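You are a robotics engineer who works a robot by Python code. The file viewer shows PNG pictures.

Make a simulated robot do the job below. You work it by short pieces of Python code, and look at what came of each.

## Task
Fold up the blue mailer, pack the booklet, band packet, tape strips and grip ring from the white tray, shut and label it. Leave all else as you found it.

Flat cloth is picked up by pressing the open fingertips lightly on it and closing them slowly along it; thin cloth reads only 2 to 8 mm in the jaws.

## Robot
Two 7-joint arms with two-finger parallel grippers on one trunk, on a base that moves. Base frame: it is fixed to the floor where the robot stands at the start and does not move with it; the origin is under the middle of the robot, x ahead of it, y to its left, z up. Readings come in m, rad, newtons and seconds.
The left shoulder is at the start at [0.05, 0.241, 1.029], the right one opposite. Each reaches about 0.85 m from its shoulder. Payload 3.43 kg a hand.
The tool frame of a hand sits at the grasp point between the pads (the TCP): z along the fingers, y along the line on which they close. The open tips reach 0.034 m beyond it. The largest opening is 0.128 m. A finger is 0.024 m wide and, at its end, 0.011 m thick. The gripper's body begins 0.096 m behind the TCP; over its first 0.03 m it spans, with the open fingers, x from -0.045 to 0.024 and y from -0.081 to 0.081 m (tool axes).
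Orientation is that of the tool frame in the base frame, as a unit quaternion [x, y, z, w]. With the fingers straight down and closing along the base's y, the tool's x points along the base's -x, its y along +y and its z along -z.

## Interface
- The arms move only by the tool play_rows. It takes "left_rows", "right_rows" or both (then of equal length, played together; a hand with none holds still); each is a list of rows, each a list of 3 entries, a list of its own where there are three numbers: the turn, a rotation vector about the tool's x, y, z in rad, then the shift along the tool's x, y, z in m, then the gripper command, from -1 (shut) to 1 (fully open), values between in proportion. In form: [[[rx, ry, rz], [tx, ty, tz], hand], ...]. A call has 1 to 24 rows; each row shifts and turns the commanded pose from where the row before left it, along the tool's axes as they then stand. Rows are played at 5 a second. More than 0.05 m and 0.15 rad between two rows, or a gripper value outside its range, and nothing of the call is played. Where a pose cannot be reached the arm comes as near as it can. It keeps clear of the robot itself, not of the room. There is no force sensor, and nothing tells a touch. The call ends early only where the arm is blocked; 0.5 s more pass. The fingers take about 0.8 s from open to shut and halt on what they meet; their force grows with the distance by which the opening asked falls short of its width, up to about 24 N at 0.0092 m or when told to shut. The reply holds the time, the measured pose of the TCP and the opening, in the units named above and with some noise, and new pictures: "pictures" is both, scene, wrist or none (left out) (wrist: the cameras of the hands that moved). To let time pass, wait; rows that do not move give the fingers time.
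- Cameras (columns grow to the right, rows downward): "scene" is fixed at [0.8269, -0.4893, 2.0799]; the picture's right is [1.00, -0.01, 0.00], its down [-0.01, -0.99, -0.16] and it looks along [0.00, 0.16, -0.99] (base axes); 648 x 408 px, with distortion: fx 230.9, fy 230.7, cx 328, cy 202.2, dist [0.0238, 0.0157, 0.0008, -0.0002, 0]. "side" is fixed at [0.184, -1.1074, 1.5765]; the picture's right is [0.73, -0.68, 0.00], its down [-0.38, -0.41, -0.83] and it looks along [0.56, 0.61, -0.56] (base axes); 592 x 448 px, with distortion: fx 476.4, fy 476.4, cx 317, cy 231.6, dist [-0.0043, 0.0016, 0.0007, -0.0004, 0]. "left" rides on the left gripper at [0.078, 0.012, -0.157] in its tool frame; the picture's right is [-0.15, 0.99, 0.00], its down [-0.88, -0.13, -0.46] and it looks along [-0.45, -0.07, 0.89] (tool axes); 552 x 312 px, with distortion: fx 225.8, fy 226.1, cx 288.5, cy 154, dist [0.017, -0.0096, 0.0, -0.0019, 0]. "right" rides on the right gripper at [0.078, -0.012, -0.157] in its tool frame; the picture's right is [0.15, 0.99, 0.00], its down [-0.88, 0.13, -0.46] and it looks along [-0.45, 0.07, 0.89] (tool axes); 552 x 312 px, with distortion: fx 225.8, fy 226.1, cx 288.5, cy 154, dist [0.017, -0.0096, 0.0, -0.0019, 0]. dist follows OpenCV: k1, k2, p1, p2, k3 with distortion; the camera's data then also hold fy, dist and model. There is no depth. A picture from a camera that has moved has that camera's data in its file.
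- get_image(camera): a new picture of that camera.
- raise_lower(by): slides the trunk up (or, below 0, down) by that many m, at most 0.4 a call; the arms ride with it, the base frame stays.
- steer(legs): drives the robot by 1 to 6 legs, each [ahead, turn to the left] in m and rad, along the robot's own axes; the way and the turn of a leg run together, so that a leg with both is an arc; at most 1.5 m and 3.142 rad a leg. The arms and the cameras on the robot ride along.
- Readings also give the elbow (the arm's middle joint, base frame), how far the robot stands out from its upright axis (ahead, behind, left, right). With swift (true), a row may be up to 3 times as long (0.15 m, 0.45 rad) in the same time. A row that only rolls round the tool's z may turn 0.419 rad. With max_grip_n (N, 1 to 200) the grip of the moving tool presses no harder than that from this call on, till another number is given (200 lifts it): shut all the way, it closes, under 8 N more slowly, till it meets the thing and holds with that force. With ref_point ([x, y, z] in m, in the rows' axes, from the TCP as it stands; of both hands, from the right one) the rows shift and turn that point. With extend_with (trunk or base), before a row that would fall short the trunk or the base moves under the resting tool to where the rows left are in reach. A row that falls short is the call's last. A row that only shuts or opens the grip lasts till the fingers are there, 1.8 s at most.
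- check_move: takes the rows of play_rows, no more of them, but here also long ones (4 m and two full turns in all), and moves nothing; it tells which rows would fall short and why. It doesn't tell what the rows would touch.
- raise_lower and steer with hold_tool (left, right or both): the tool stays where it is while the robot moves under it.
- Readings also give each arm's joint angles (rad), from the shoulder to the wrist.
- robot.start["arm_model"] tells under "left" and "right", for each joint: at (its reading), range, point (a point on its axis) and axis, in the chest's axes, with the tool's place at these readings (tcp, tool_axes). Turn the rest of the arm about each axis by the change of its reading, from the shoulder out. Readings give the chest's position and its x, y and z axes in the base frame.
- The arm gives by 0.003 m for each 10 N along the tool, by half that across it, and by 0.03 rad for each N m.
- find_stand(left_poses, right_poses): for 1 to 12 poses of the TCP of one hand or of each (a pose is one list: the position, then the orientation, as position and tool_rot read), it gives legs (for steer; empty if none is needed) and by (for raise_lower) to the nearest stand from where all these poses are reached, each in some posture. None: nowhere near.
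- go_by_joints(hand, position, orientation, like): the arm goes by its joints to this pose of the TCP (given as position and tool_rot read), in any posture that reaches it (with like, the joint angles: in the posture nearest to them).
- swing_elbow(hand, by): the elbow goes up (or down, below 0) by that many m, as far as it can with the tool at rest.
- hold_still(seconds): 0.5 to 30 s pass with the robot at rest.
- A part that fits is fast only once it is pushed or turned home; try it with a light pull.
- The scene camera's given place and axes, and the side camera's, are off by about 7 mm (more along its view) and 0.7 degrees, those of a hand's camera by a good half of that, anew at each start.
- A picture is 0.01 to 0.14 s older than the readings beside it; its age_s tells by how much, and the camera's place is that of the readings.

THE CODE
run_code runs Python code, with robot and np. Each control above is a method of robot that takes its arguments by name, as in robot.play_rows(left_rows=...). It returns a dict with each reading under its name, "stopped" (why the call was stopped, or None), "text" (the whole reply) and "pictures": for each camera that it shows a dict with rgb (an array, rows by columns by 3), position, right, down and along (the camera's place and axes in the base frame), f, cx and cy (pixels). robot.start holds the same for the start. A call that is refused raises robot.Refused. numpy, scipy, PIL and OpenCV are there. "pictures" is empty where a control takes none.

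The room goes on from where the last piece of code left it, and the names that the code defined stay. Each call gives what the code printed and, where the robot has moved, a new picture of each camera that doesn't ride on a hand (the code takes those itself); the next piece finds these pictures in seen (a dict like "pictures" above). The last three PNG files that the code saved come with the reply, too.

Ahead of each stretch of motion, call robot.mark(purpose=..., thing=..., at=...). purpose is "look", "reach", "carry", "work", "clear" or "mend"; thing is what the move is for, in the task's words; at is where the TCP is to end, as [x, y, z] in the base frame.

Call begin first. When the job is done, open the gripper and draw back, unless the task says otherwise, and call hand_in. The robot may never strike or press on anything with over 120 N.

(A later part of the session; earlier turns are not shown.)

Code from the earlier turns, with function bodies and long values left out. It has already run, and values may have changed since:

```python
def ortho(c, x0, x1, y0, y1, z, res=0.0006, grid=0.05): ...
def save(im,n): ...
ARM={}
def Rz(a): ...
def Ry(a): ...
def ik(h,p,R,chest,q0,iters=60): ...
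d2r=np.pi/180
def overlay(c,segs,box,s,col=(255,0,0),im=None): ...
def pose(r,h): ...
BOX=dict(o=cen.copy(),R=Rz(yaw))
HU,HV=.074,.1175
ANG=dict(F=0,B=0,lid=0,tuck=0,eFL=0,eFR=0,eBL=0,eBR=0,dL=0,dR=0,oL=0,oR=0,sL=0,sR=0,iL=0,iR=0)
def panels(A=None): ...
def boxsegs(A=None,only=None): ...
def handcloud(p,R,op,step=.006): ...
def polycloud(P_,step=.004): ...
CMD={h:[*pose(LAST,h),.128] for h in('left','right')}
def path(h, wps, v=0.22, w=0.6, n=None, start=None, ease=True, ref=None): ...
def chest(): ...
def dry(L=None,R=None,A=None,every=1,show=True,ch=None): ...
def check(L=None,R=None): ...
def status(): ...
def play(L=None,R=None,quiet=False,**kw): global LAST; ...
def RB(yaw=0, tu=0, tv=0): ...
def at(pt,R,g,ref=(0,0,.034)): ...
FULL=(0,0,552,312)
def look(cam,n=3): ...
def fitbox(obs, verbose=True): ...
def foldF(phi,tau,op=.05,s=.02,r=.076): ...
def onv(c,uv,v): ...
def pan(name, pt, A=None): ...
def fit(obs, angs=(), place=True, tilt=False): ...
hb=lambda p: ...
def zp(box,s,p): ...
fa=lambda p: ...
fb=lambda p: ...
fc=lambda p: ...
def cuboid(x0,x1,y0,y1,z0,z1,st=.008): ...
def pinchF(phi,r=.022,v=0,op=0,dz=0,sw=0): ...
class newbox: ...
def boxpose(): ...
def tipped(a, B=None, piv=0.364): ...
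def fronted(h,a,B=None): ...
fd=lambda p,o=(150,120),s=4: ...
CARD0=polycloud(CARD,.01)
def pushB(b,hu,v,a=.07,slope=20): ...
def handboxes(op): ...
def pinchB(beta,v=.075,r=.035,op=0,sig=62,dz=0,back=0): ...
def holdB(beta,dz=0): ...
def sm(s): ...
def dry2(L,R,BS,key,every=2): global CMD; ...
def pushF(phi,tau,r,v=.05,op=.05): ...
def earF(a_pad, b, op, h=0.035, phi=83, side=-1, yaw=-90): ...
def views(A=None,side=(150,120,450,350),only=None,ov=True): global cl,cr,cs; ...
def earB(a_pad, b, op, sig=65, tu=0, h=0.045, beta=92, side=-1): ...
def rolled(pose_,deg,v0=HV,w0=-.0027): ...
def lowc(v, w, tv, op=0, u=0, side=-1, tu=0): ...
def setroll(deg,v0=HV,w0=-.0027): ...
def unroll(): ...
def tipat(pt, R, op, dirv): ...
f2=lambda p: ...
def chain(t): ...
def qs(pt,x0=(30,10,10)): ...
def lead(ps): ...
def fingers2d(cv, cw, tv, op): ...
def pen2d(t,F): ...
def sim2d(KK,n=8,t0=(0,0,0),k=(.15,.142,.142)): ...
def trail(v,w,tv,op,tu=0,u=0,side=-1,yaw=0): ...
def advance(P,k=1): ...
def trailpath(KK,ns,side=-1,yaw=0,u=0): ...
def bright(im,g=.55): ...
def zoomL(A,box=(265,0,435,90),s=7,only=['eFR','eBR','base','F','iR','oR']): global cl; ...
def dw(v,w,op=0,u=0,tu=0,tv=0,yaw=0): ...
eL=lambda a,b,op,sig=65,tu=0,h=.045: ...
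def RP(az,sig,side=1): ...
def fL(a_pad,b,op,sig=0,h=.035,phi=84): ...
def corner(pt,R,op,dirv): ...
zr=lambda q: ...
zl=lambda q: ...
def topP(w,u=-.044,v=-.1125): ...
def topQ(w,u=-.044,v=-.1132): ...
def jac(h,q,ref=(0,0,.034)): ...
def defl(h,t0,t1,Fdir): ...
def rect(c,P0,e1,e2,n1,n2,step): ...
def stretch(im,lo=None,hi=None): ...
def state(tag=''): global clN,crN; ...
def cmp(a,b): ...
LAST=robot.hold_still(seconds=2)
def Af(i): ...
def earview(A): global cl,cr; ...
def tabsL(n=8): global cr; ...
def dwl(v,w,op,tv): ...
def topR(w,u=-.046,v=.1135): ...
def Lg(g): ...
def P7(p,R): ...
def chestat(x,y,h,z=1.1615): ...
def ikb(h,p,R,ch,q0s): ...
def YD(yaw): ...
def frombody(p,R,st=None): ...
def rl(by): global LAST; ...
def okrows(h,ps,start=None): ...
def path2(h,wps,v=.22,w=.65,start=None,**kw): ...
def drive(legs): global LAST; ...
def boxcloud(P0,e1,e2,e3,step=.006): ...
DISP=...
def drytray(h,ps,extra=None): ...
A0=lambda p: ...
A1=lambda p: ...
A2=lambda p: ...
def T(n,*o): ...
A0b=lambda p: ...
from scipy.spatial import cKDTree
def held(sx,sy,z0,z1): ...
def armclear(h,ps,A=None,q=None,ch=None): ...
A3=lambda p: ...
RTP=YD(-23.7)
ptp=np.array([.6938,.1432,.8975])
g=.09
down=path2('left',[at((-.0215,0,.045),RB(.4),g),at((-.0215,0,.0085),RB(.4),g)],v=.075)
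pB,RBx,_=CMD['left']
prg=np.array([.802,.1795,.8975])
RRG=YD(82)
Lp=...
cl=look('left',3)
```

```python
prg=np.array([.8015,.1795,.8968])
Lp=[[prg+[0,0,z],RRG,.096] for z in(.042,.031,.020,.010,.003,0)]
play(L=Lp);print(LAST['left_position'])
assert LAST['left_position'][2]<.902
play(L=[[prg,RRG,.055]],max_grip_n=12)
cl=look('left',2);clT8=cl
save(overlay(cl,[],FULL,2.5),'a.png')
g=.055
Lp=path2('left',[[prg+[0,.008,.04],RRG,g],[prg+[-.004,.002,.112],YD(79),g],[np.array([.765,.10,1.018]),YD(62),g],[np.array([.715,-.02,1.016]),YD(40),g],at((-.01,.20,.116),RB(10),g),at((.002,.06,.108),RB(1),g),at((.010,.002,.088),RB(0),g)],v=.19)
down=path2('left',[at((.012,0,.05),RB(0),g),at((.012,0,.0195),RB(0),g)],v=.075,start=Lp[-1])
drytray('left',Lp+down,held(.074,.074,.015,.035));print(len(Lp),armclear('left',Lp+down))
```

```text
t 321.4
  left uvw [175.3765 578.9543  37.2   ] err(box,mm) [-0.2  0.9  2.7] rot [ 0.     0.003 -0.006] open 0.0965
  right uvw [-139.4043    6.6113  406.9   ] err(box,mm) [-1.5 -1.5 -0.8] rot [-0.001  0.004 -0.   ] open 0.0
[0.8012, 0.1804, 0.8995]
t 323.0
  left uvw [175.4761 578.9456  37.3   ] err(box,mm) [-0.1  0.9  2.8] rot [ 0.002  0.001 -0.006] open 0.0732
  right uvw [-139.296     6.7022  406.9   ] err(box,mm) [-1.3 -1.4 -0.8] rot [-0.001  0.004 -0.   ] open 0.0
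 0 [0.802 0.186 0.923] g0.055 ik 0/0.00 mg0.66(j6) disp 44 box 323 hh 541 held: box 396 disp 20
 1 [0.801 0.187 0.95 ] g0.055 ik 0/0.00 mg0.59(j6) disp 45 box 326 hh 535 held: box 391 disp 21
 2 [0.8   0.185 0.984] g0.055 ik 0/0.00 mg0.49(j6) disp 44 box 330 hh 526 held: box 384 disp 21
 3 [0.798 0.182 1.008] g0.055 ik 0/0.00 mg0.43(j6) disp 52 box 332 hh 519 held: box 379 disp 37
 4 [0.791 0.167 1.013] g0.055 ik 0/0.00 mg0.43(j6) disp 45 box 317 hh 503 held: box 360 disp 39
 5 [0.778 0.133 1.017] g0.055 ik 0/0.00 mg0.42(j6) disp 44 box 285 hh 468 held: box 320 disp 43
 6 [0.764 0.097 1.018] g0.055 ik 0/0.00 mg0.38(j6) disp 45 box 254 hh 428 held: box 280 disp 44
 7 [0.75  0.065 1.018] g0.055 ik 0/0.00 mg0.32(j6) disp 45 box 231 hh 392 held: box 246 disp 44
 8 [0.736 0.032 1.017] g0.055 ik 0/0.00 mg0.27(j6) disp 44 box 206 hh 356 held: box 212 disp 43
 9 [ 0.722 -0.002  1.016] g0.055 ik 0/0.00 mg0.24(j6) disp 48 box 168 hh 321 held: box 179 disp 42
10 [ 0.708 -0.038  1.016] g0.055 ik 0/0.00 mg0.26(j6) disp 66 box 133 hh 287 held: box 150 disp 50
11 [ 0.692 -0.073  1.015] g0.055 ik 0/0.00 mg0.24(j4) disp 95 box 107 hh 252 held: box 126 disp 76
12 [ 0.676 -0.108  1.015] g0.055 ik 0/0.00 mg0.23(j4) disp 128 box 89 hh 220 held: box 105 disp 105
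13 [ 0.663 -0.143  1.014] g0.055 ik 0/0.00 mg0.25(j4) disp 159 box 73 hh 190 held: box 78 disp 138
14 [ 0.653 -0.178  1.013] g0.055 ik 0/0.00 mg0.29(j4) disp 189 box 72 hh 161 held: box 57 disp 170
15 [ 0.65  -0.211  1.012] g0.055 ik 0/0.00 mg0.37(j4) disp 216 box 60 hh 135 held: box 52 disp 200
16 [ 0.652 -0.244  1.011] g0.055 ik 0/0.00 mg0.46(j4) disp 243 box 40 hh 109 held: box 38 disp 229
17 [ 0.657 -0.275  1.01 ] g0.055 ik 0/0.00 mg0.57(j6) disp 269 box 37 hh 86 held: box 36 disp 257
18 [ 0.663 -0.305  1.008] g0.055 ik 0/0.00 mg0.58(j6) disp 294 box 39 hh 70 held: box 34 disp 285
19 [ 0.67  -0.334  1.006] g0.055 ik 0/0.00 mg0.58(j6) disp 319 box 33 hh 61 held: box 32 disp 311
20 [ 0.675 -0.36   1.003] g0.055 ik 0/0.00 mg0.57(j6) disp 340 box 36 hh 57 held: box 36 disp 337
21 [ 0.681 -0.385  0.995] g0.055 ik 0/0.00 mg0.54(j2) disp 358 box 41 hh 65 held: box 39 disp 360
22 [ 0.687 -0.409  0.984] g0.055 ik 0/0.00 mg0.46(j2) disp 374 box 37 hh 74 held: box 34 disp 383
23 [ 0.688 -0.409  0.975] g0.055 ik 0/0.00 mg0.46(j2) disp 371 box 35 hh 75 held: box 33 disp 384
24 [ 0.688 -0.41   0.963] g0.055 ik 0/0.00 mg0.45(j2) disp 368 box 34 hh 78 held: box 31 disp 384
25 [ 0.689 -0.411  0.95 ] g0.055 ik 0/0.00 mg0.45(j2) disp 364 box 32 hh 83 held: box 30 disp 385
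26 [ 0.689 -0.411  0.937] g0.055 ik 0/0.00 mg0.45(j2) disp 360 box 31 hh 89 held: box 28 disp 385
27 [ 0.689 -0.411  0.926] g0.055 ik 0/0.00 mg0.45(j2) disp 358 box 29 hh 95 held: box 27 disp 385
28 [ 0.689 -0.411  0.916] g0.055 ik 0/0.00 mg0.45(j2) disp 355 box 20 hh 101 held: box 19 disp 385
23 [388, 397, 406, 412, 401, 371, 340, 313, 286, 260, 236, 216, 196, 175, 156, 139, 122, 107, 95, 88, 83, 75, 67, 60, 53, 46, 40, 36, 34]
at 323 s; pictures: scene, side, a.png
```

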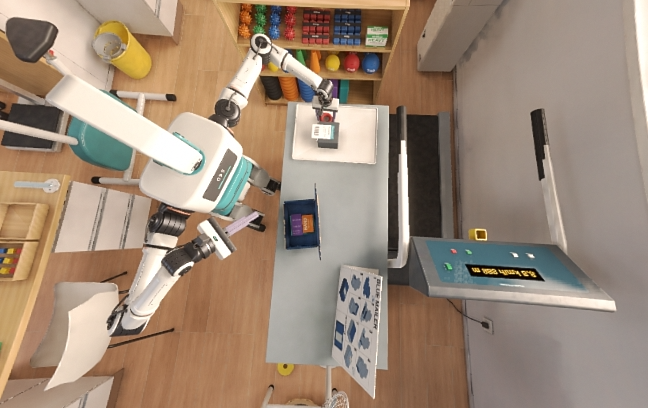

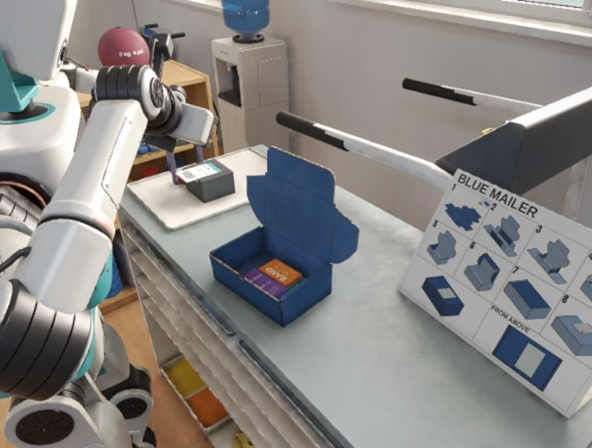

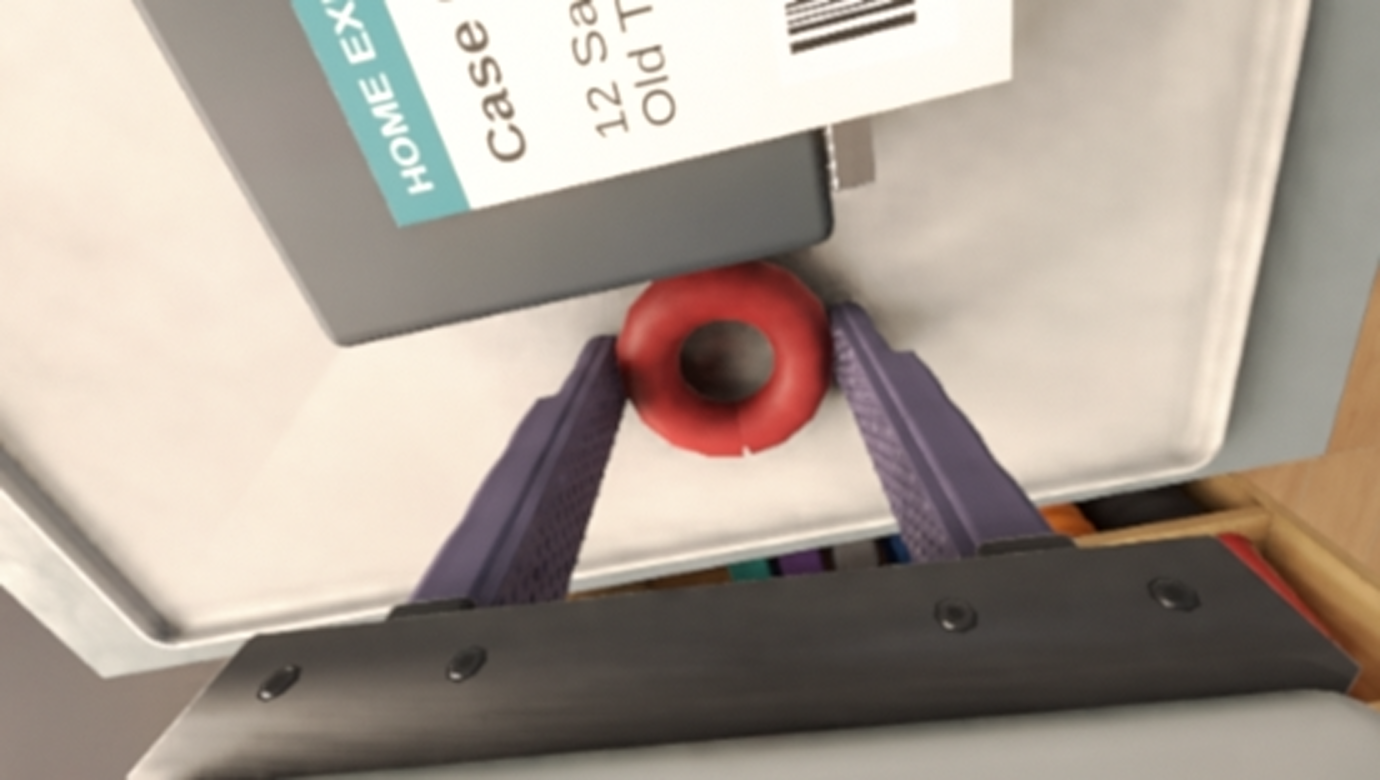

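```python
robot.mark(purpose='carry',thing='grip ring',at=list(map(float,down[-1][0])))
play(L=Lp)
cl=look('left',3);clB0=cl;save(overlay(cl,boxsegs(ANG),FULL,2.5),'a.png')
assert abs(LAST['left_opening']-.073)<.003
play(L=down)
pB,RBx,_=CMD['left']
robot.mark(purpose='clear',thing='grip ring',at=list(map(float,pB+[0,0,.1])))
play(L=[[pB,RBx,.09]])
cl=look('left',3);clB1=cl;save(overlay(cl,[],FULL,2.5),'b.png')
```

```text
t 328.1
  left uvw [  8.406    3.7178 122.1   ] err(box,mm) [-1.6  1.7  0.1] rot [ 0.006  0.002 -0.003] open 0.0731
  right uvw [-139.296     6.7022  407.    ] err(box,mm) [-1.3 -1.4 -0.7] rot [-0.001  0.004 -0.   ] open 0.0
t 329.6
  left uvw [10.2764  2.1488 56.9   ] err(box,mm) [-1.7  2.1  3.4] rot [-0.     0.004 -0.003] open 0.0733
  right uvw [-139.4778    6.9189  407.1   ] err(box,mm) [-1.5 -1.2 -0.6] rot [-0.001  0.004 -0.   ] open 0.0
t 330.4
  left uvw [10.168   2.0579 56.6   ] err(box,mm) [-1.8  2.1  3.1] rot [ 0.002  0.004 -0.003] open 0.0904
  right uvw [-139.4043    6.6113  406.9   ] err(box,mm) [-1.5 -1.5 -0.8] rot [-0.001  0.004 -0.   ] open 0.0
at 330 s; pictures: scene, side, a.png, b.png
```

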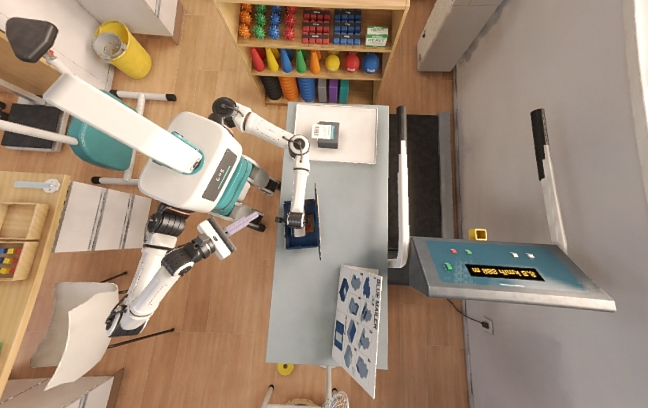

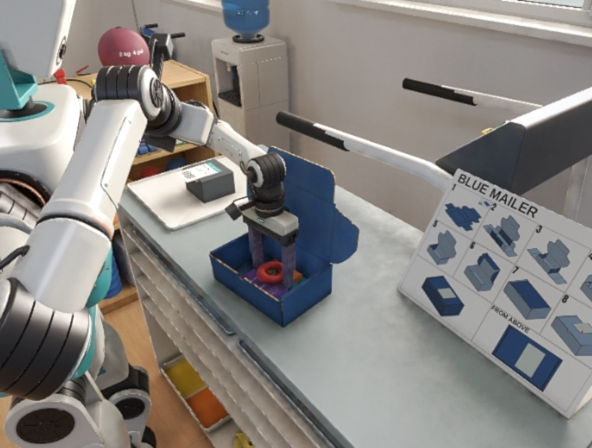

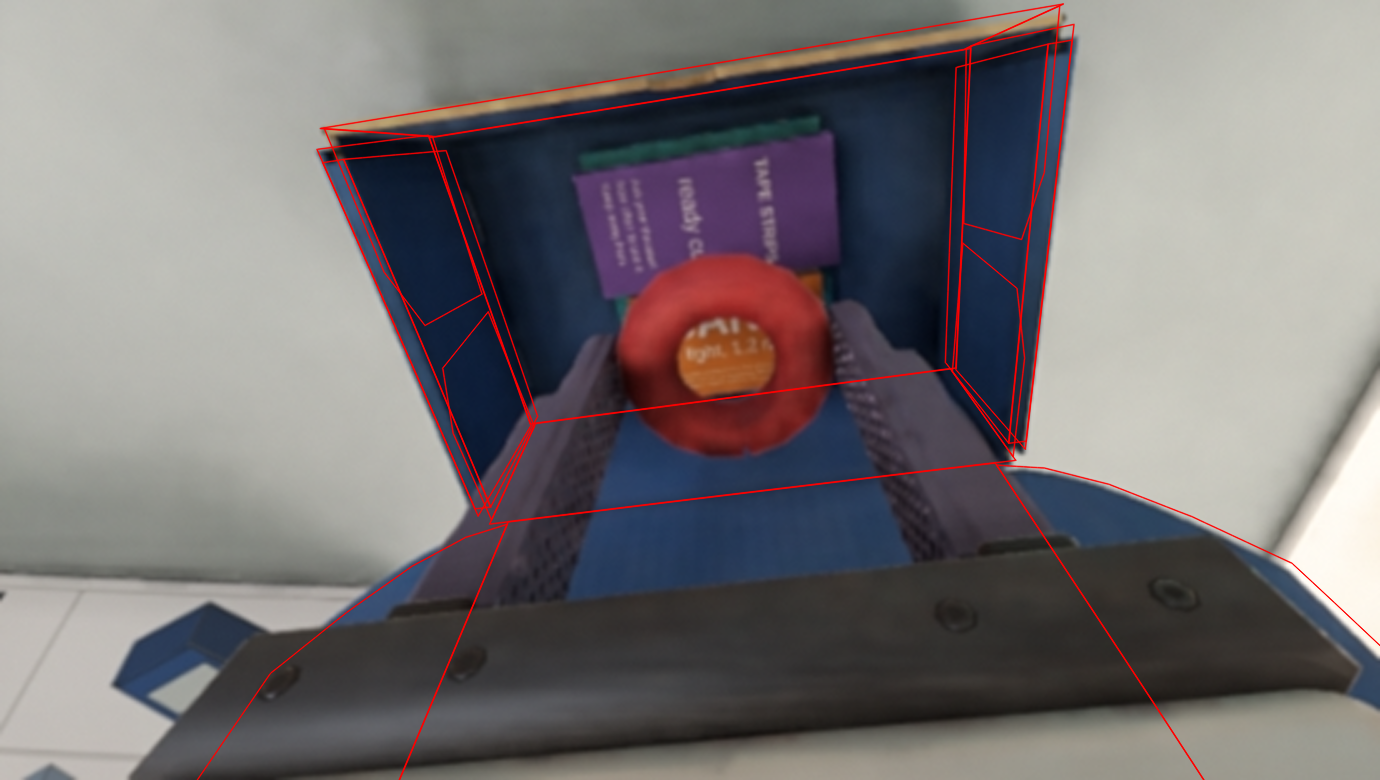

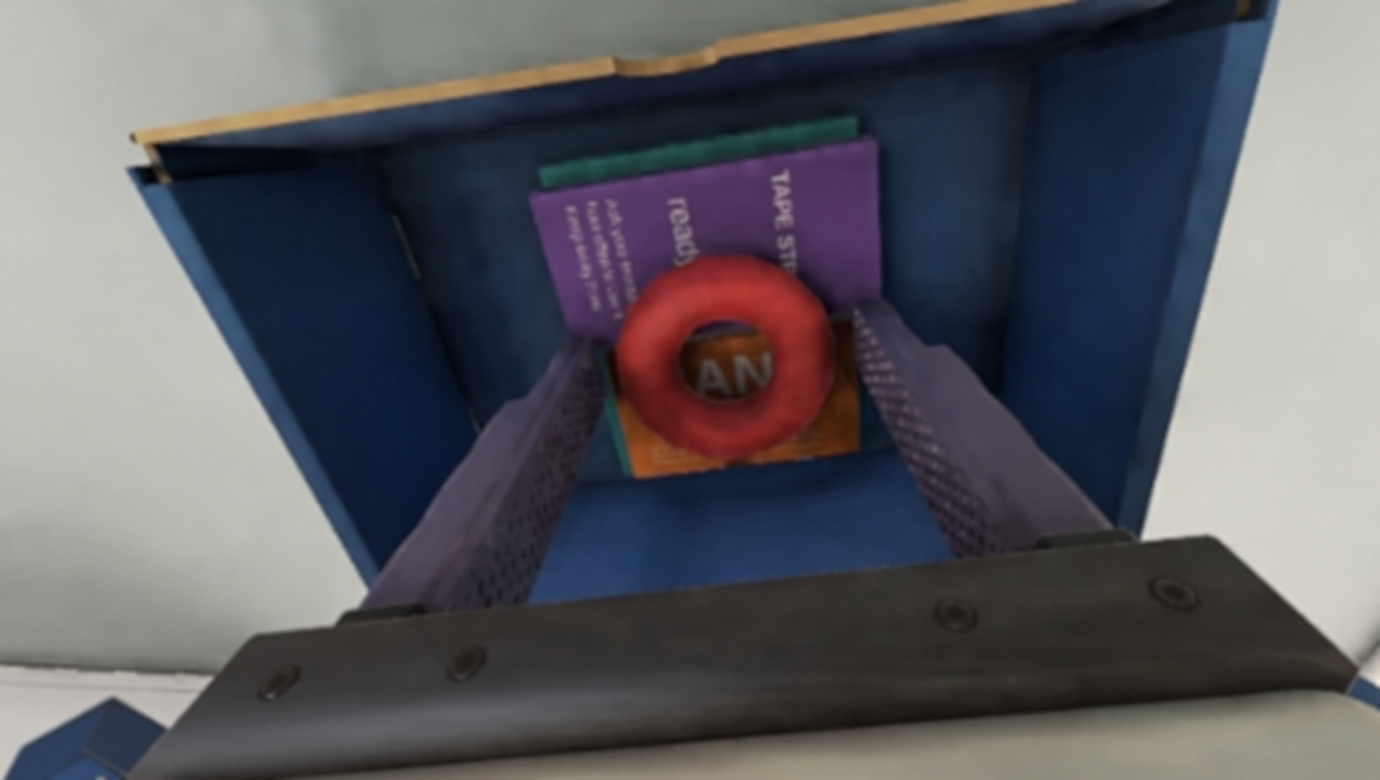

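```python
TH=.0027;LL=.1465;VD=.106
def hinge():
    b=ANG['B']*d2r;return np.array([HU+.0765*np.cos(b),0,.0765*np.sin(b)])
def lidax(gam):
    g=gam*d2r;return np.array([-np.cos(g),0,np.sin(g)]),np.array([-np.sin(g),0,-np.cos(g)])
def Aof(gam,dL=0,dR=0,tk=0): return {**ANG,'lid':180-ANG['B']-gam,'dL':dL,'dR':dR,'tuck':tk}
def dust(side,gam,al,op,st=.098,dc=.032,psi=0,off=0):
    es,en=lidax(gam);a=al*d2r;ev=np.array([0,side,0.]);ed=ev*np.cos(a)+en*np.sin(a);nin=-ev*np.sin(a)+en*np.cos(a)
    tip=hinge()+es*st+ev*VD+ed*dc+nin*(off-TH/2)
    p=psi*d2r;z=-es*np.cos(p)-ed*np.sin(p);x=-ed*np.cos(p)+es*np.sin(p);R=BOX['R']@np.array([x,np.cross(z,x),z]).T
    return at(tip,R,op)
def tuckp(gam,al,op,vt=.068,dc=.022,side=1,psi=0,off=0):
    es,en=lidax(gam);a=al*d2r;ed=es*np.cos(a)+en*np.sin(a);nin=-es*np.sin(a)+en*np.cos(a);ev=np.array([0,side,0.])
    tip=hinge()+es*LL+ed*dc+ev*vt+nin*(off-TH/2)
    p=psi*d2r;z=-ev*np.cos(p)-ed*np.sin(p);x=-ed*np.cos(p)+ev*np.sin(p);R=BOX['R']@np.array([x,np.cross(z,x),z]).T
    return at(tip,R,op)
def RH(az,pitch,roll):
    # hand pointing at azimuth az (world, deg), pitched down; roll 0 = camera up
    return Rz(az*d2r)@Ry(pitch*d2r)@np.array([[0,0,1.],[0,-1,0],[1,0,0]]).T@Rz(roll*d2r)
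def seqik(h,ps,ch,q,name,sub=4):
    out=[];prev=None
    for P in ps:
        for Q in ([P] if prev is None else path(h,[P],n=sub,start=prev,ease=False)):
            q,ep,er,mg,pts=ik(h,Q[0],Q[1],ch,q,60 if prev is None else 30)
        prev=P;j=1+np.argmin(np.minimum(q-ARM[h]['rng'][:,0],ARM[h]['rng'][:,1]-q))
        out.append('%s%.2f(j%d)'%('' if ep<.001 and er<.01 else 'E%.0f/%.2f '%(ep*1e3,er),mg,j))
    print('  ',name,' '.join(out),'q',np.round(q,2),'elbow',np.round(pts[3],2));return q
qL0=np.array([1.9,.4,-1.5,1.,-1.5,1.7,-.5]);qR0=qL0*[1,1,1,1,1,1,1]
for st in [(.17,-.45,.087),(.19,-.45,.087),(.15,-.45,.087),(.17,-.405,.0)]:
  for cz in(1.22,1.16):
    ch=chestat(*st,z=cz);print(st,cz)
    for h,s in(('left',1),('right',-1)):
        q=seqik(h,[dust(s,95,0,.02,st=.15),dust(s,95,0,0),dust(s,95,45,0),dust(s,95,92,0),dust(s,75,92,0),dust(s,55,92,0),dust(s,36,92,0),dust(s,36,90,.02,st=.135)],ch,qL0,h)
        if h=='left': seqik(h,[tuckp(36,0,.03,vt=.14),tuckp(36,0,0),tuckp(36,50,0),tuckp(36,100,0),tuckp(18,98,0)],ch,np.array([1.5,1,-1.2,1.5,-1,1,0]),'tuck')
```

```text
(0.17, -0.45, 0.087) 1.22
   left 0.18(j6) 0.30(j6) 0.34(j6) 0.35(j6) 0.60(j6) 0.39(j4) 0.16(j5) 0.08(j4) q [ 1.75  0.47 -2.04  2.44 -2.61  1.65  2.1 ] elbow [ 0.47 -0.06  1.26]
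   tuck 0.84(j6) 0.90(j4) 0.92(j4) 0.91(j6) 0.87(j6) q [ 0.48  0.76 -0.75  1.47 -0.63  1.14 -1.56] elbow [0.3  0.01 1.02]
   right 0.19(j6) 0.30(j6) 0.34(j6) 0.35(j6) 0.60(j6) 0.37(j4) 0.13(j5) 0.05(j4) q [ 1.72  0.54 -2.02  2.46 -2.64  1.65  2.05] elbow [ 0.53 -0.8   1.25]
(0.17, -0.45, 0.087) 1.16
   left E8/0.01 0.00(j4) 0.18(j6) 0.24(j6) 0.25(j6) 0.54(j6) 0.41(j4) 0.14(j4) 0.04(j4) q [ 1.93  0.5  -1.93  2.47 -2.38  1.61  2.05] elbow [ 0.45 -0.05  1.25]
   tuck 0.88(j6) 0.81(j4) 0.81(j4) 0.88(j4) 0.90(j4) q [ 0.53  0.83 -0.72  1.62 -0.62  1.07 -1.41] elbow [0.3  0.02 0.98]
   right E6/0.01 0.00(j4) 0.18(j6) 0.24(j6) 0.26(j6) 0.54(j6) 0.40(j4) 0.12(j4) 0.02(j4) q [ 1.91  0.56 -1.91  2.5  -2.4   1.61  2.01] elbow [ 0.51 -0.81  1.24]
(0.19, -0.45, 0.087) 1.22
   left 0.24(j6) 0.34(j6) 0.37(j6) 0.38(j6) 0.60(j6) 0.32(j4) 0.13(j4) 0.02(j4) q [ 1.78  0.43 -2.07  2.5  -2.59  1.7   2.18] elbow [ 0.49 -0.07  1.27]
   tuck 0.87(j6) 0.82(j4) 0.84(j4) 0.92(j4) 0.90(j6) q [ 0.41  0.8  -0.72  1.55 -0.63  1.11 -1.56] elbow [0.3  0.01 1.02]
   right 0.24(j6) 0.34(j6) 0.36(j6) 0.38(j6) 0.60(j6) 0.31(j4) 0.11(j4) 0.00(j4) q [ 1.76  0.48 -2.06  2.51 -2.62  1.7   2.15] elbow [ 0.55 -0.79  1.26]
(0.19, -0.45, 0.087) 1.16
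   left 0.10(j6) 0.24(j6) 0.28(j6) 0.29(j6) 0.54(j6) 0.34(j4) 0.07(j4) E6/0.02 0.00(j4) q [ 1.97  0.47 -1.95  2.51 -2.35  1.64  2.13] elbow [ 0.47 -0.06  1.26]
   tuck 0.82(j4) 0.72(j4) 0.73(j4) 0.80(j4) 0.82(j4) q [ 0.46  0.87 -0.69  1.7  -0.61  1.04 -1.42] elbow [0.31 0.03 0.98]
   right 0.11(j6) 0.24(j6) 0.28(j6) 0.29(j6) 0.54(j6) 0.33(j4) 0.06(j4) E13/0.04 0.00(j4) q [ 1.96  0.52 -1.94  2.51 -2.37  1.65  2.1 ] elbow [ 0.53 -0.8   1.26]
(0.15, -0.45, 0.087) 1.22
   left E10/0.01 0.00(j4) 0.23(j6) 0.29(j6) 0.31(j6) 0.60(j6) 0.47(j4) 0.16(j5) 0.14(j4) q [ 1.73  0.5  -2.    2.38 -2.62  1.6   2.03] elbow [ 0.45 -0.05  1.26]
   tuck 0.81(j6) 0.99(j4) 0.95(j6) 0.87(j6) 0.84(j6) q [ 0.54  0.72 -0.78  1.38 -0.62  1.16 -1.56] elbow [ 0.3  -0.    1.02]
   right E8/0.01 0.00(j4) 0.24(j6) 0.30(j6) 0.32(j6) 0.60(j6) 0.44(j4) 0.13(j5) 0.11(j4) q [ 1.69  0.58 -1.98  2.41 -2.66  1.6   1.97] elbow [ 0.5  -0.82  1.24]
(0.15, -0.45, 0.087) 1.16
   left E25/0.04 0.09(j6) E9/0.01 0.14(j6) 0.18(j6) 0.20(j6) 0.54(j6) 0.49(j4) 0.20(j4) 0.10(j4) q [ 1.9   0.53 -1.91  2.41 -2.4   1.58  1.98] elbow [ 0.43 -0.04  1.24]
   tuck 0.85(j6) 0.89(j4) 0.90(j4) 0.92(j6) 0.90(j6) q [ 0.59  0.79 -0.75  1.53 -0.62  1.1  -1.41] elbow [0.3  0.02 0.98]
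   right E23/0.03 0.07(j6) E6/0.01 0.13(j6) 0.18(j6) 0.21(j6) 0.54(j6) 0.46(j4) 0.18(j4) 0.07(j4) q [ 1.87  0.6  -1.89  2.44 -2.43  1.58  1.93] elbow [ 0.49 -0.82  1.23]
(0.17, -0.405, 0.0) 1.22
   left 0.23(j6) 0.33(j6) 0.36(j6) 0.37(j6) 0.59(j6) 0.38(j4) 0.20(j4) 0.10(j4) q [ 1.83  0.32 -2.08  2.41 -2.47  1.71  2.29] elbow [ 0.51 -0.08  1.29]
   tuck 0.84(j4) 0.77(j4) 0.79(j4) 0.86(j4) 0.91(j4) q [ 0.35  0.77 -0.66  1.6  -0.68  1.01 -1.53] elbow [0.31 0.04 1.01]
   right 0.10(j4) 0.27(j6) 0.32(j6) 0.33(j6) 0.61(j6) 0.38(j4) 0.05(j5) 0.04(j4) q [ 1.59  0.7  -1.9   2.48 -2.75  1.56  1.82] elbow [ 0.47 -0.83  1.22]
(0.17, -0.405, 0.0) 1.16
   left 0.09(j6) 0.23(j6) 0.27(j6) 0.28(j6) 0.53(j6) 0.41(j4) 0.15(j4) 0.07(j4) q [ 2.02  0.36 -1.97  2.45 -2.25  1.65  2.23] elbow [ 0.49 -0.07  1.28]
   tuck 0.74(j4) 0.67(j4) 0.68(j4) 0.75(j4) 0.77(j4) q [ 0.41  0.85 -0.64  1.75 -0.67  0.94 -1.38] elbow [0.32 0.06 0.97]
   right E15/0.02 0.00(j4) 0.13(j6) 0.21(j6) 0.24(j6) 0.55(j6) 0.41(j4) 0.11(j4) 0.00(j4) q [ 1.79  0.71 -1.82  2.51 -2.49  1.55  1.8 ] elbow [ 0.46 -0.83  1.21]
at 330 s; pictures: none, as the robot has not moved
```

```python
ST2=(.167,-.452,.087)
pL,RL_=frombody((.42,.30,1.075),YD(88))
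Lp=path2('left',[at((.008,.002,.07),RB(0),.09),at((.0,.035,.112),RB(0),.08),at((-.012,.20,.15),RB(14),.055),[pL,RL_,.036]],v=.2)
drytray('left',Lp);print(armclear('left',Lp));print(check(L=Lp))
x0,y0,h0=LAST['robot x, y, heading']
a=np.arctan2(y0-ST2[1],x0-ST2[0]);d=np.hypot(ST2[1]-y0,ST2[0]-x0)
legs=[[0,float(a-h0)],[float(-d),0],[0,float(ST2[2]-a)]];print(legs)
PC=np.vstack([polycloud(v) for v in panels(ANG).values()]+[CARD0,DISP]);tb=cKDTree(PC)
q=np.array(LAST['left_joint angles'])
for p,R,g in Lp: q,ep,er,mg,ptsL=ik('left',p,R,chest(),q,30)
ptsR=ik('right',CMD['right'][0],CMD['right'][1],chest(),np.array(LAST['right_joint angles']),30)[4];ptsR[3]=LAST['right_elbow']
body={'L hand':handcloud(*Lp[-1],.012),'R hand':handcloud(*CMD['right'],.012),'L arm':np.vstack([np.linspace(ptsL[1],ptsL[3],8),np.linspace(ptsL[3],ptsL[5],8)]),'R arm':np.vstack([np.linspace(ptsR[1],ptsR[3],8),np.linspace(ptsR[3],ptsR[5],8)])}
sts=[(x0,y0,h) for h in np.linspace(h0,a,14)]+[(x0+(ST2[0]-x0)*t,y0+(ST2[1]-y0)*t,a) for t in np.linspace(0,1,8)]+[(ST2[0],ST2[1],h) for h in np.linspace(a,ST2[2],12)]
for k,C in body.items():
    print(k,min(tb.query((C-[x0,y0,0])@Rz(h-h0).T+[x,y,0])[0].min() for x,y,h in sts))
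```

```text
0 [ 0.687 -0.41   0.944] g0.090 ik 0/0.00 mg0.46(j2) disp 362 box 33 hh 84 
 1 [ 0.684 -0.408  0.97 ] g0.089 ik 0/0.00 mg0.46(j2) disp 367 box 38 hh 72 
 2 [ 0.678 -0.393  0.996] g0.084 ik 0/0.00 mg0.51(j2) disp 360 box 45 hh 63 
 3 [ 0.672 -0.369  1.012] g0.078 ik 0/0.00 mg0.56(j6) disp 342 box 43 hh 46 
 4 [ 0.665 -0.338  1.023] g0.073 ik 0/0.00 mg0.57(j6) disp 318 box 49 hh 43 
 5 [ 0.658 -0.3    1.031] g0.068 ik 0/0.00 mg0.57(j6) disp 290 box 58 hh 55 
 6 [ 0.651 -0.26   1.038] g0.063 ik 0/0.00 mg0.52(j4) disp 260 box 65 hh 82 
 7 [ 0.648 -0.224  1.044] g0.057 ik 0/0.00 mg0.41(j4) disp 236 box 72 hh 110 
 8 [ 0.649 -0.196  1.05 ] g0.053 ik 0/0.00 mg0.34(j4) disp 218 box 74 hh 128 
 9 [ 0.658 -0.17   1.056] g0.050 ik 0/0.00 mg0.31(j4) disp 200 box 72 hh 146 
10 [ 0.672 -0.147  1.061] g0.047 ik 0/0.00 mg0.31(j4) disp 181 box 78 hh 165 
11 [ 0.69  -0.128  1.065] g0.045 ik 0/0.00 mg0.34(j4) disp 164 box 84 hh 188 
12 [ 0.71  -0.111  1.068] g0.042 ik 0/0.00 mg0.38(j6) disp 148 box 93 hh 212 
13 [ 0.733 -0.097  1.071] g0.040 ik 0/0.00 mg0.36(j6) disp 135 box 107 hh 238 
14 [ 0.756 -0.085  1.073] g0.038 ik 0/0.00 mg0.34(j6) disp 126 box 123 hh 260 
15 [ 0.781 -0.076  1.075] g0.036 ik 0/0.00 mg0.33(j6) disp 121 box 142 hh 279 
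[41, 57, 76, 91, 103, 116, 133, 154, 171, 184, 196, 205, 214, 223, 231, 240]
every row is in reach
[[0, 1.572090707575361], [-0.2850473644852729, 0], [0, -1.086090707575361]]
L hand 0.10200034209469606
R hand 0.16361600026886797
L arm 0.28545734513284143
R arm 0.11918019490738378
at 330 s; pictures: scene, side
```

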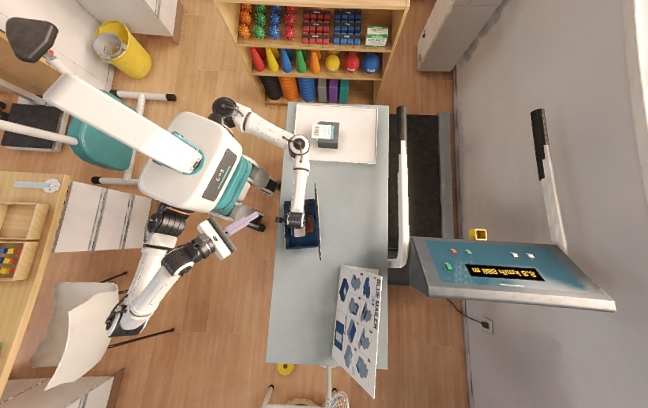

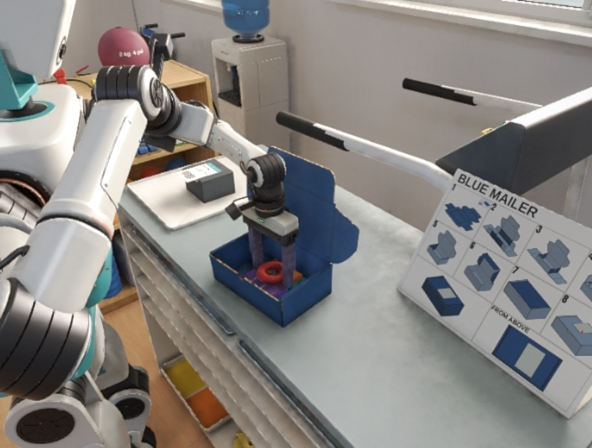

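```python
robot.mark(purpose='clear',thing='packed blue mailer',at=list(map(float,pL)))
play(L=Lp,max_grip_n=200)
clT9=look('left',4)
e0={h:Rz(-LAST['robot x, y, heading'][2])@(pose(LAST,h)[0]-CMD[h][0]) for h in CMD}
robot.mark(purpose='reach',thing='dust flaps of the blue mailer',at=list(map(float,dust(1,95,0,0)[0])))
drive(legs)
def reanchor(e0):
    d=np.mean([pose(LAST,h)[0]-CMD[h][0]-Rz(LAST['robot x, y, heading'][2])@e0[h] for h in CMD],0);d[2]=0;print('shift',d)
    for h in CMD: CMD[h][0]=CMD[h][0]+d
reanchor(e0);status()
cl=look('left',3);cr=look('right',3);cs=look('side',4)
S=boxsegs(ANG)
save(np.vstack([overlay(clT9,[],FULL,2),overlay(cr,S,FULL,2)]),'b.png')
save(overlay(cs,S,(170,120,420,350),4),'a.png')
```

```text
t 334.4
  left uvw [133.1408 325.6716 214.    ] err(box,mm) [0.3 0.3 1.3] rot [ 0.     0.    -0.011] open 0.0411
  right uvw [-139.1963    6.6935  406.9   ] err(box,mm) [-1.2 -1.4 -0.8] rot [-0.001  0.004 -0.   ] open 0.0
None 350.0 [0.165, -0.4538, 0.098] [0.1646, -0.4519, 1.2142]
  left uvw [-96.7208 312.0535 213.4   ] err(box,mm) [0.2 4.9 0.7] rot [-0.003  0.003 -0.004] open 0.0362
  right uvw [-180.7215  -98.4876  407.4   ] err(box,mm) [ 3.   2.4 -0.3] rot [-0.     0.002  0.003] open 0.0
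shift [0.0014 0.0045 0.    ]
  left uvw [-96.7208 312.0535 213.4   ] err(box,mm) [-1.6  0.6  0.7] rot [-0.003  0.003 -0.004] open 0.0362
  right uvw [-180.7215  -98.4876  407.4   ] err(box,mm) [ 1.2 -2.  -0.3] rot [-0.     0.002  0.003] open 0.0
at 350 s; pictures: scene, side, b.png, a.png
```

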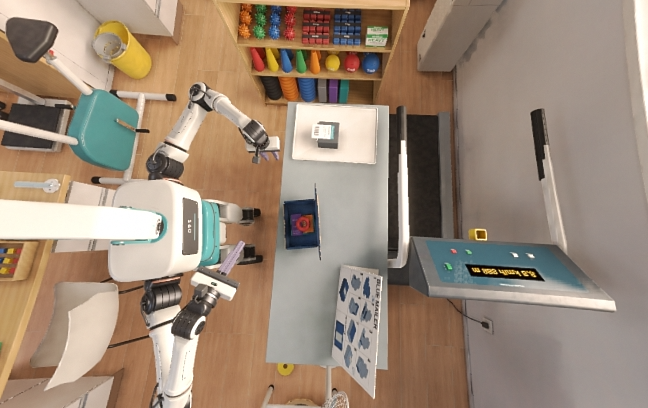

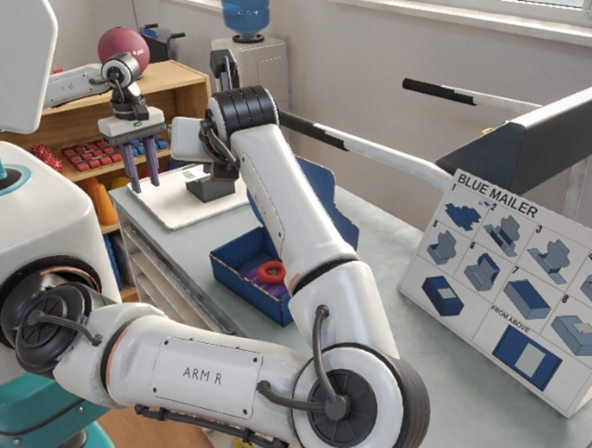

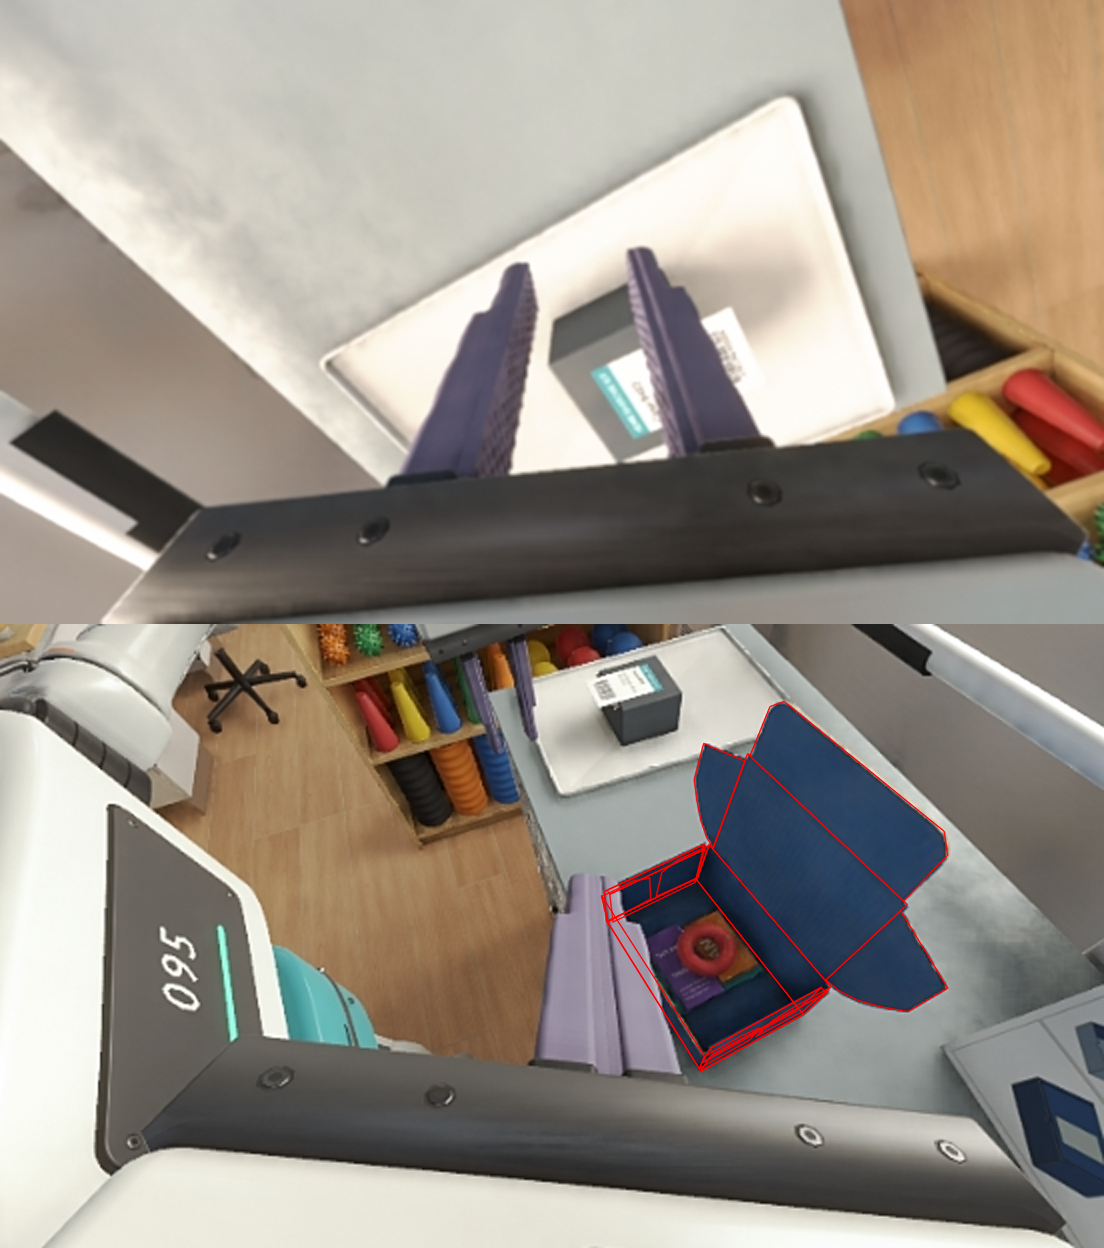

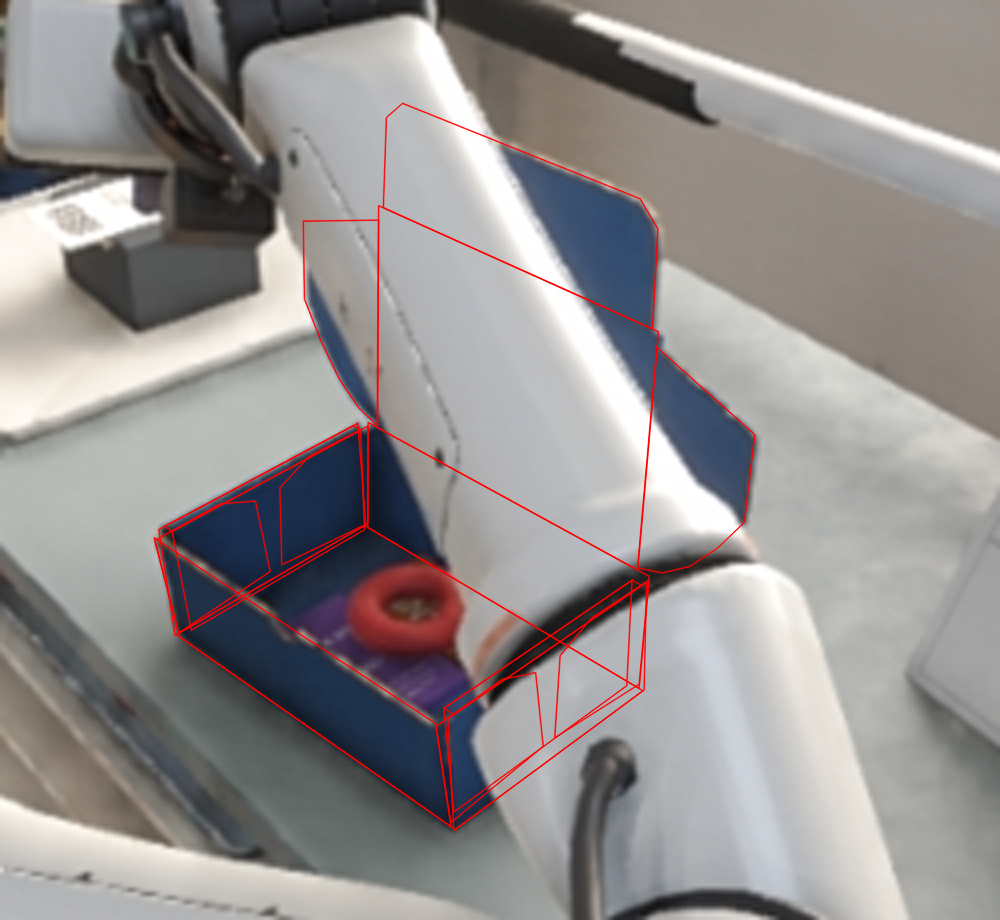

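```python
def both(wL,wR,**kw):
    a=path2('left',wL,**kw);b=path2('right',wR,**kw);n=max(len(a),len(b))
    while True:
        a=path('left',wL,n=n,**kw);b=path('right',wR,n=n,**kw)
        if okrows('left',a) and okrows('right',b): return a,b
        n+=1
def shifted(P,du=0,dv=0,dw=0): return [P[0]+BOX['R']@np.array([du,dv,dw]),P[1],P[2]]
OP=.036
wL=[shifted(dust(1,95,0,OP,st=.11,dc=.125),-.03),dust(1,95,0,OP,st=.108,dc=.098)]
wR=[shifted(dust(-1,92,0,OP,st=.15,dc=.13),-.08),shifted(dust(-1,95,0,OP,st=.115,dc=.12),-.018),dust(-1,95,0,OP,st=.108,dc=.098)]
La,Ra=both(wL,wR,v=.2)
print(len(La));dry(L=La,R=Ra,A=ANG,every=2);print(check(L=La,R=Ra))
SD=[dict(gam=95,al=0,op=OP,dc=d) for d in(.07,.05,.032)]+[dict(gam=95,al=a,op=.006) for a in(0,20,40,60,80,97)]+[dict(gam=g_,al=97,op=0) for g_ in(85,75,65,55,45,37)]
Ls=[dust(1,**k) for k in SD];Rs=[dust(-1,**k) for k in SD]
dry(L=La[-1:]+Ls,R=Ra[-1:]+Rs,A=lambda i:Aof(SD[max(i-1,0)]['gam'],SD[max(i-1,0)]['al'],SD[max(i-1,0)]['al']))
print(check(L=La[3::4]+La[-1:]+Ls,R=Ra[3::4]+Ra[-1:]+Rs))
```

```text
14
 0 | l ik 0/0.00 mg0.27(j6) z182 card172  | r ik 0/0.00 mg0.24(j4) z369 card500  | hh 298
 2 | l ik 0/0.00 mg0.32(j6) z184 card174  | r ik 0/0.00 mg0.38(j4) z345 card467  | hh 330
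 4 | l ik 0/0.00 mg0.34(j6) z186 card178  | r ik 0/0.00 mg0.49(j6) z316 card419  | hh 357
 6 | l ik 0/0.00 mg0.34(j6) z186 card183  | r ik 0/0.00 mg0.36(j6) z284 card357  | hh 361
 8 | l ik 0/0.00 mg0.33(j6) z186 card189  | r ik 0/0.00 mg0.31(j6) z251 card291  | hh 312
10 | l ik 0/0.00 mg0.30(j6) z186 card195  | r ik 0/0.00 mg0.30(j6) z221 card228  | hh 272
12 | l ik 0/0.00 mg0.28(j6) z185 card202  | r ik 0/0.00 mg0.28(j6) z191 card169  | hh 243
13 | l ik 0/0.00 mg0.26(j6) z184 card206  | r ik 0/0.00 mg0.27(j6) z184 card155  | hh 212
every row is in reach
 0 | l ik 0/0.00 mg0.22(j6) z184 card206  | r ik 0/0.00 mg0.27(j6) z184 card155  | hh 212
 1 | l ik 0/0.00 mg0.26(j6) z174 card216 dL:17 | r ik 0/0.00 mg0.29(j6) z174 card157 dR:17 | hh 156
 2 | l ik 0/0.00 mg0.27(j6) z174 card230 dL:17 | r ik 0/0.00 mg0.29(j6) z174 card164 dR:17 | hh 116
 3 | l ik 0/0.00 mg0.27(j6) z174 card244 dL:17 | r ik 0/0.00 mg0.28(j6) z174 card172 dR:17 | hh 80
 4 | l ik 0/0.00 mg0.27(j6) z175 card246 dL:2 | r ik 0/0.00 mg0.28(j6) z175 card182 dR:2 | hh 80
 5 | l ik 0/0.00 mg0.29(j6) z176 card247 dL:2 | r ik 0/0.00 mg0.30(j6) z176 card193 dR:2 | hh 70
 6 | l ik 0/0.00 mg0.31(j6) z176 card252 dL:2 | r ik 0/0.00 mg0.32(j6) z176 card201 dR:2 | hh 77
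 7 | l ik 0/0.00 mg0.32(j6) z177 card261 dL:2 | r ik 0/0.00 mg0.33(j6) z177 card213 dR:2 | hh 89
 8 | l ik 0/0.00 mg0.33(j6) z178 card272 dL:2 tuck:18 | r ik 0/0.00 mg0.34(j6) z178 card220 dR:2 tuck:18 | hh 66
 9 | l ik 0/0.00 mg0.33(j6) z178 card277 dL:2 tuck:14 lid:18 | r ik 0/0.00 mg0.34(j6) z178 card225 dR:2 tuck:14 lid:18 | hh 48
10 | l ik 0/0.00 mg0.51(j6) z172 card279 dL:-1 tuck:15 lid:18 | r ik 0/0.00 mg0.51(j6) z172 card239 dR:-1 tuck:15 lid:18 | hh 48
11 | l ik 0/0.00 mg0.61(j6) z162 card278 dL:-1 tuck:14 lid:18 | r ik 0/0.00 mg0.61(j6) z162 card247 dR:-1 tuck:14 lid:18 | hh 48
12 | l ik 0/0.00 mg0.64(j4) z148 card274 dL:-1 tuck:15 lid:18 | r ik 0/0.00 mg0.60(j4) z148 card254 dR:-1 tuck:15 lid:18 | hh 48
13 | l ik 0/0.00 mg0.43(j4) z133 card269 dL:-1 tuck:14 lid:18 | r ik 0/0.00 mg0.39(j4) z133 card258 dR:-1 tuck:14 lid:18 | hh 48
14 | l ik 0/0.00 mg0.28(j4) z116 card263 dL:-1 tuck:14 lid:18 | r ik 0/0.00 mg0.24(j4) z116 card259 dR:-1 tuck:14 lid:18 | hh 48
15 | l ik 0/0.00 mg0.21(j5) z102 card259 dL:-1 tuck:14 lid:18 | r ik 0/0.00 mg0.18(j4) z102 card258 dR:-1 tuck:14 lid:18 | hh 48
every row is in reach
at 350 s; pictures: scene, side
```

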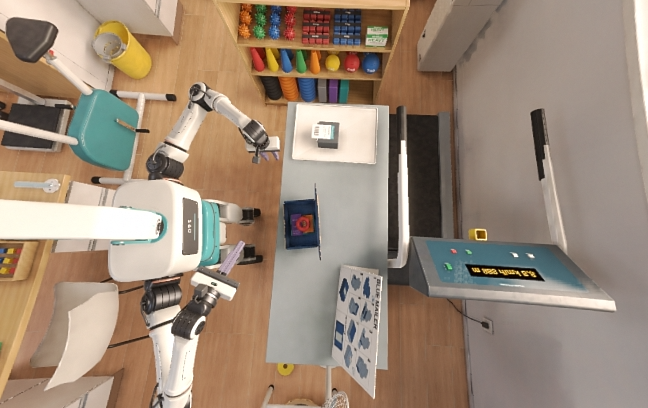

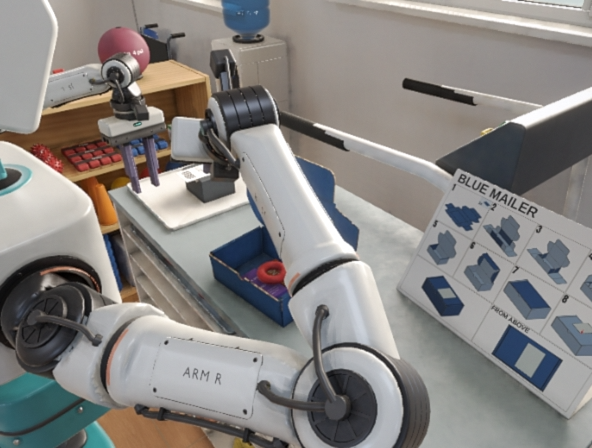

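```python
play(L=La,R=Ra)
cl=look('left',3);cr=look('right',3);cs=look('side',4)
S=boxsegs(ANG)
save(np.vstack([overlay(cr,S,FULL,2),overlay(cl,S,FULL,2)]),'b.png')
save(overlay(cs,S,(170,90,420,320),4),'a.png')
print(LAST['left_joint angles'],LAST['right_joint angles'],LAST['chest position'])
```

```text
t 353.7
  left uvw [ 92.282  202.8653 218.5   ] err(box,mm) [-2.1 -1.1  0.9] rot [ 0.001  0.003 -0.004] open 0.0362
  right uvw [  94.3798 -204.5679  217.    ] err(box,mm) [-0.  -0.6 -0.6] rot [-0.002  0.003  0.003] open 0.0361
[1.728, 0.241, -1.527, 0.656, -1.504, 1.822, -1.155] [1.784, 0.295, -1.698, 0.695, -1.354, 1.77, -1.161] [0.1642, -0.4539, 1.2158]
at 354 s; pictures: scene, side, b.png, a.png
```

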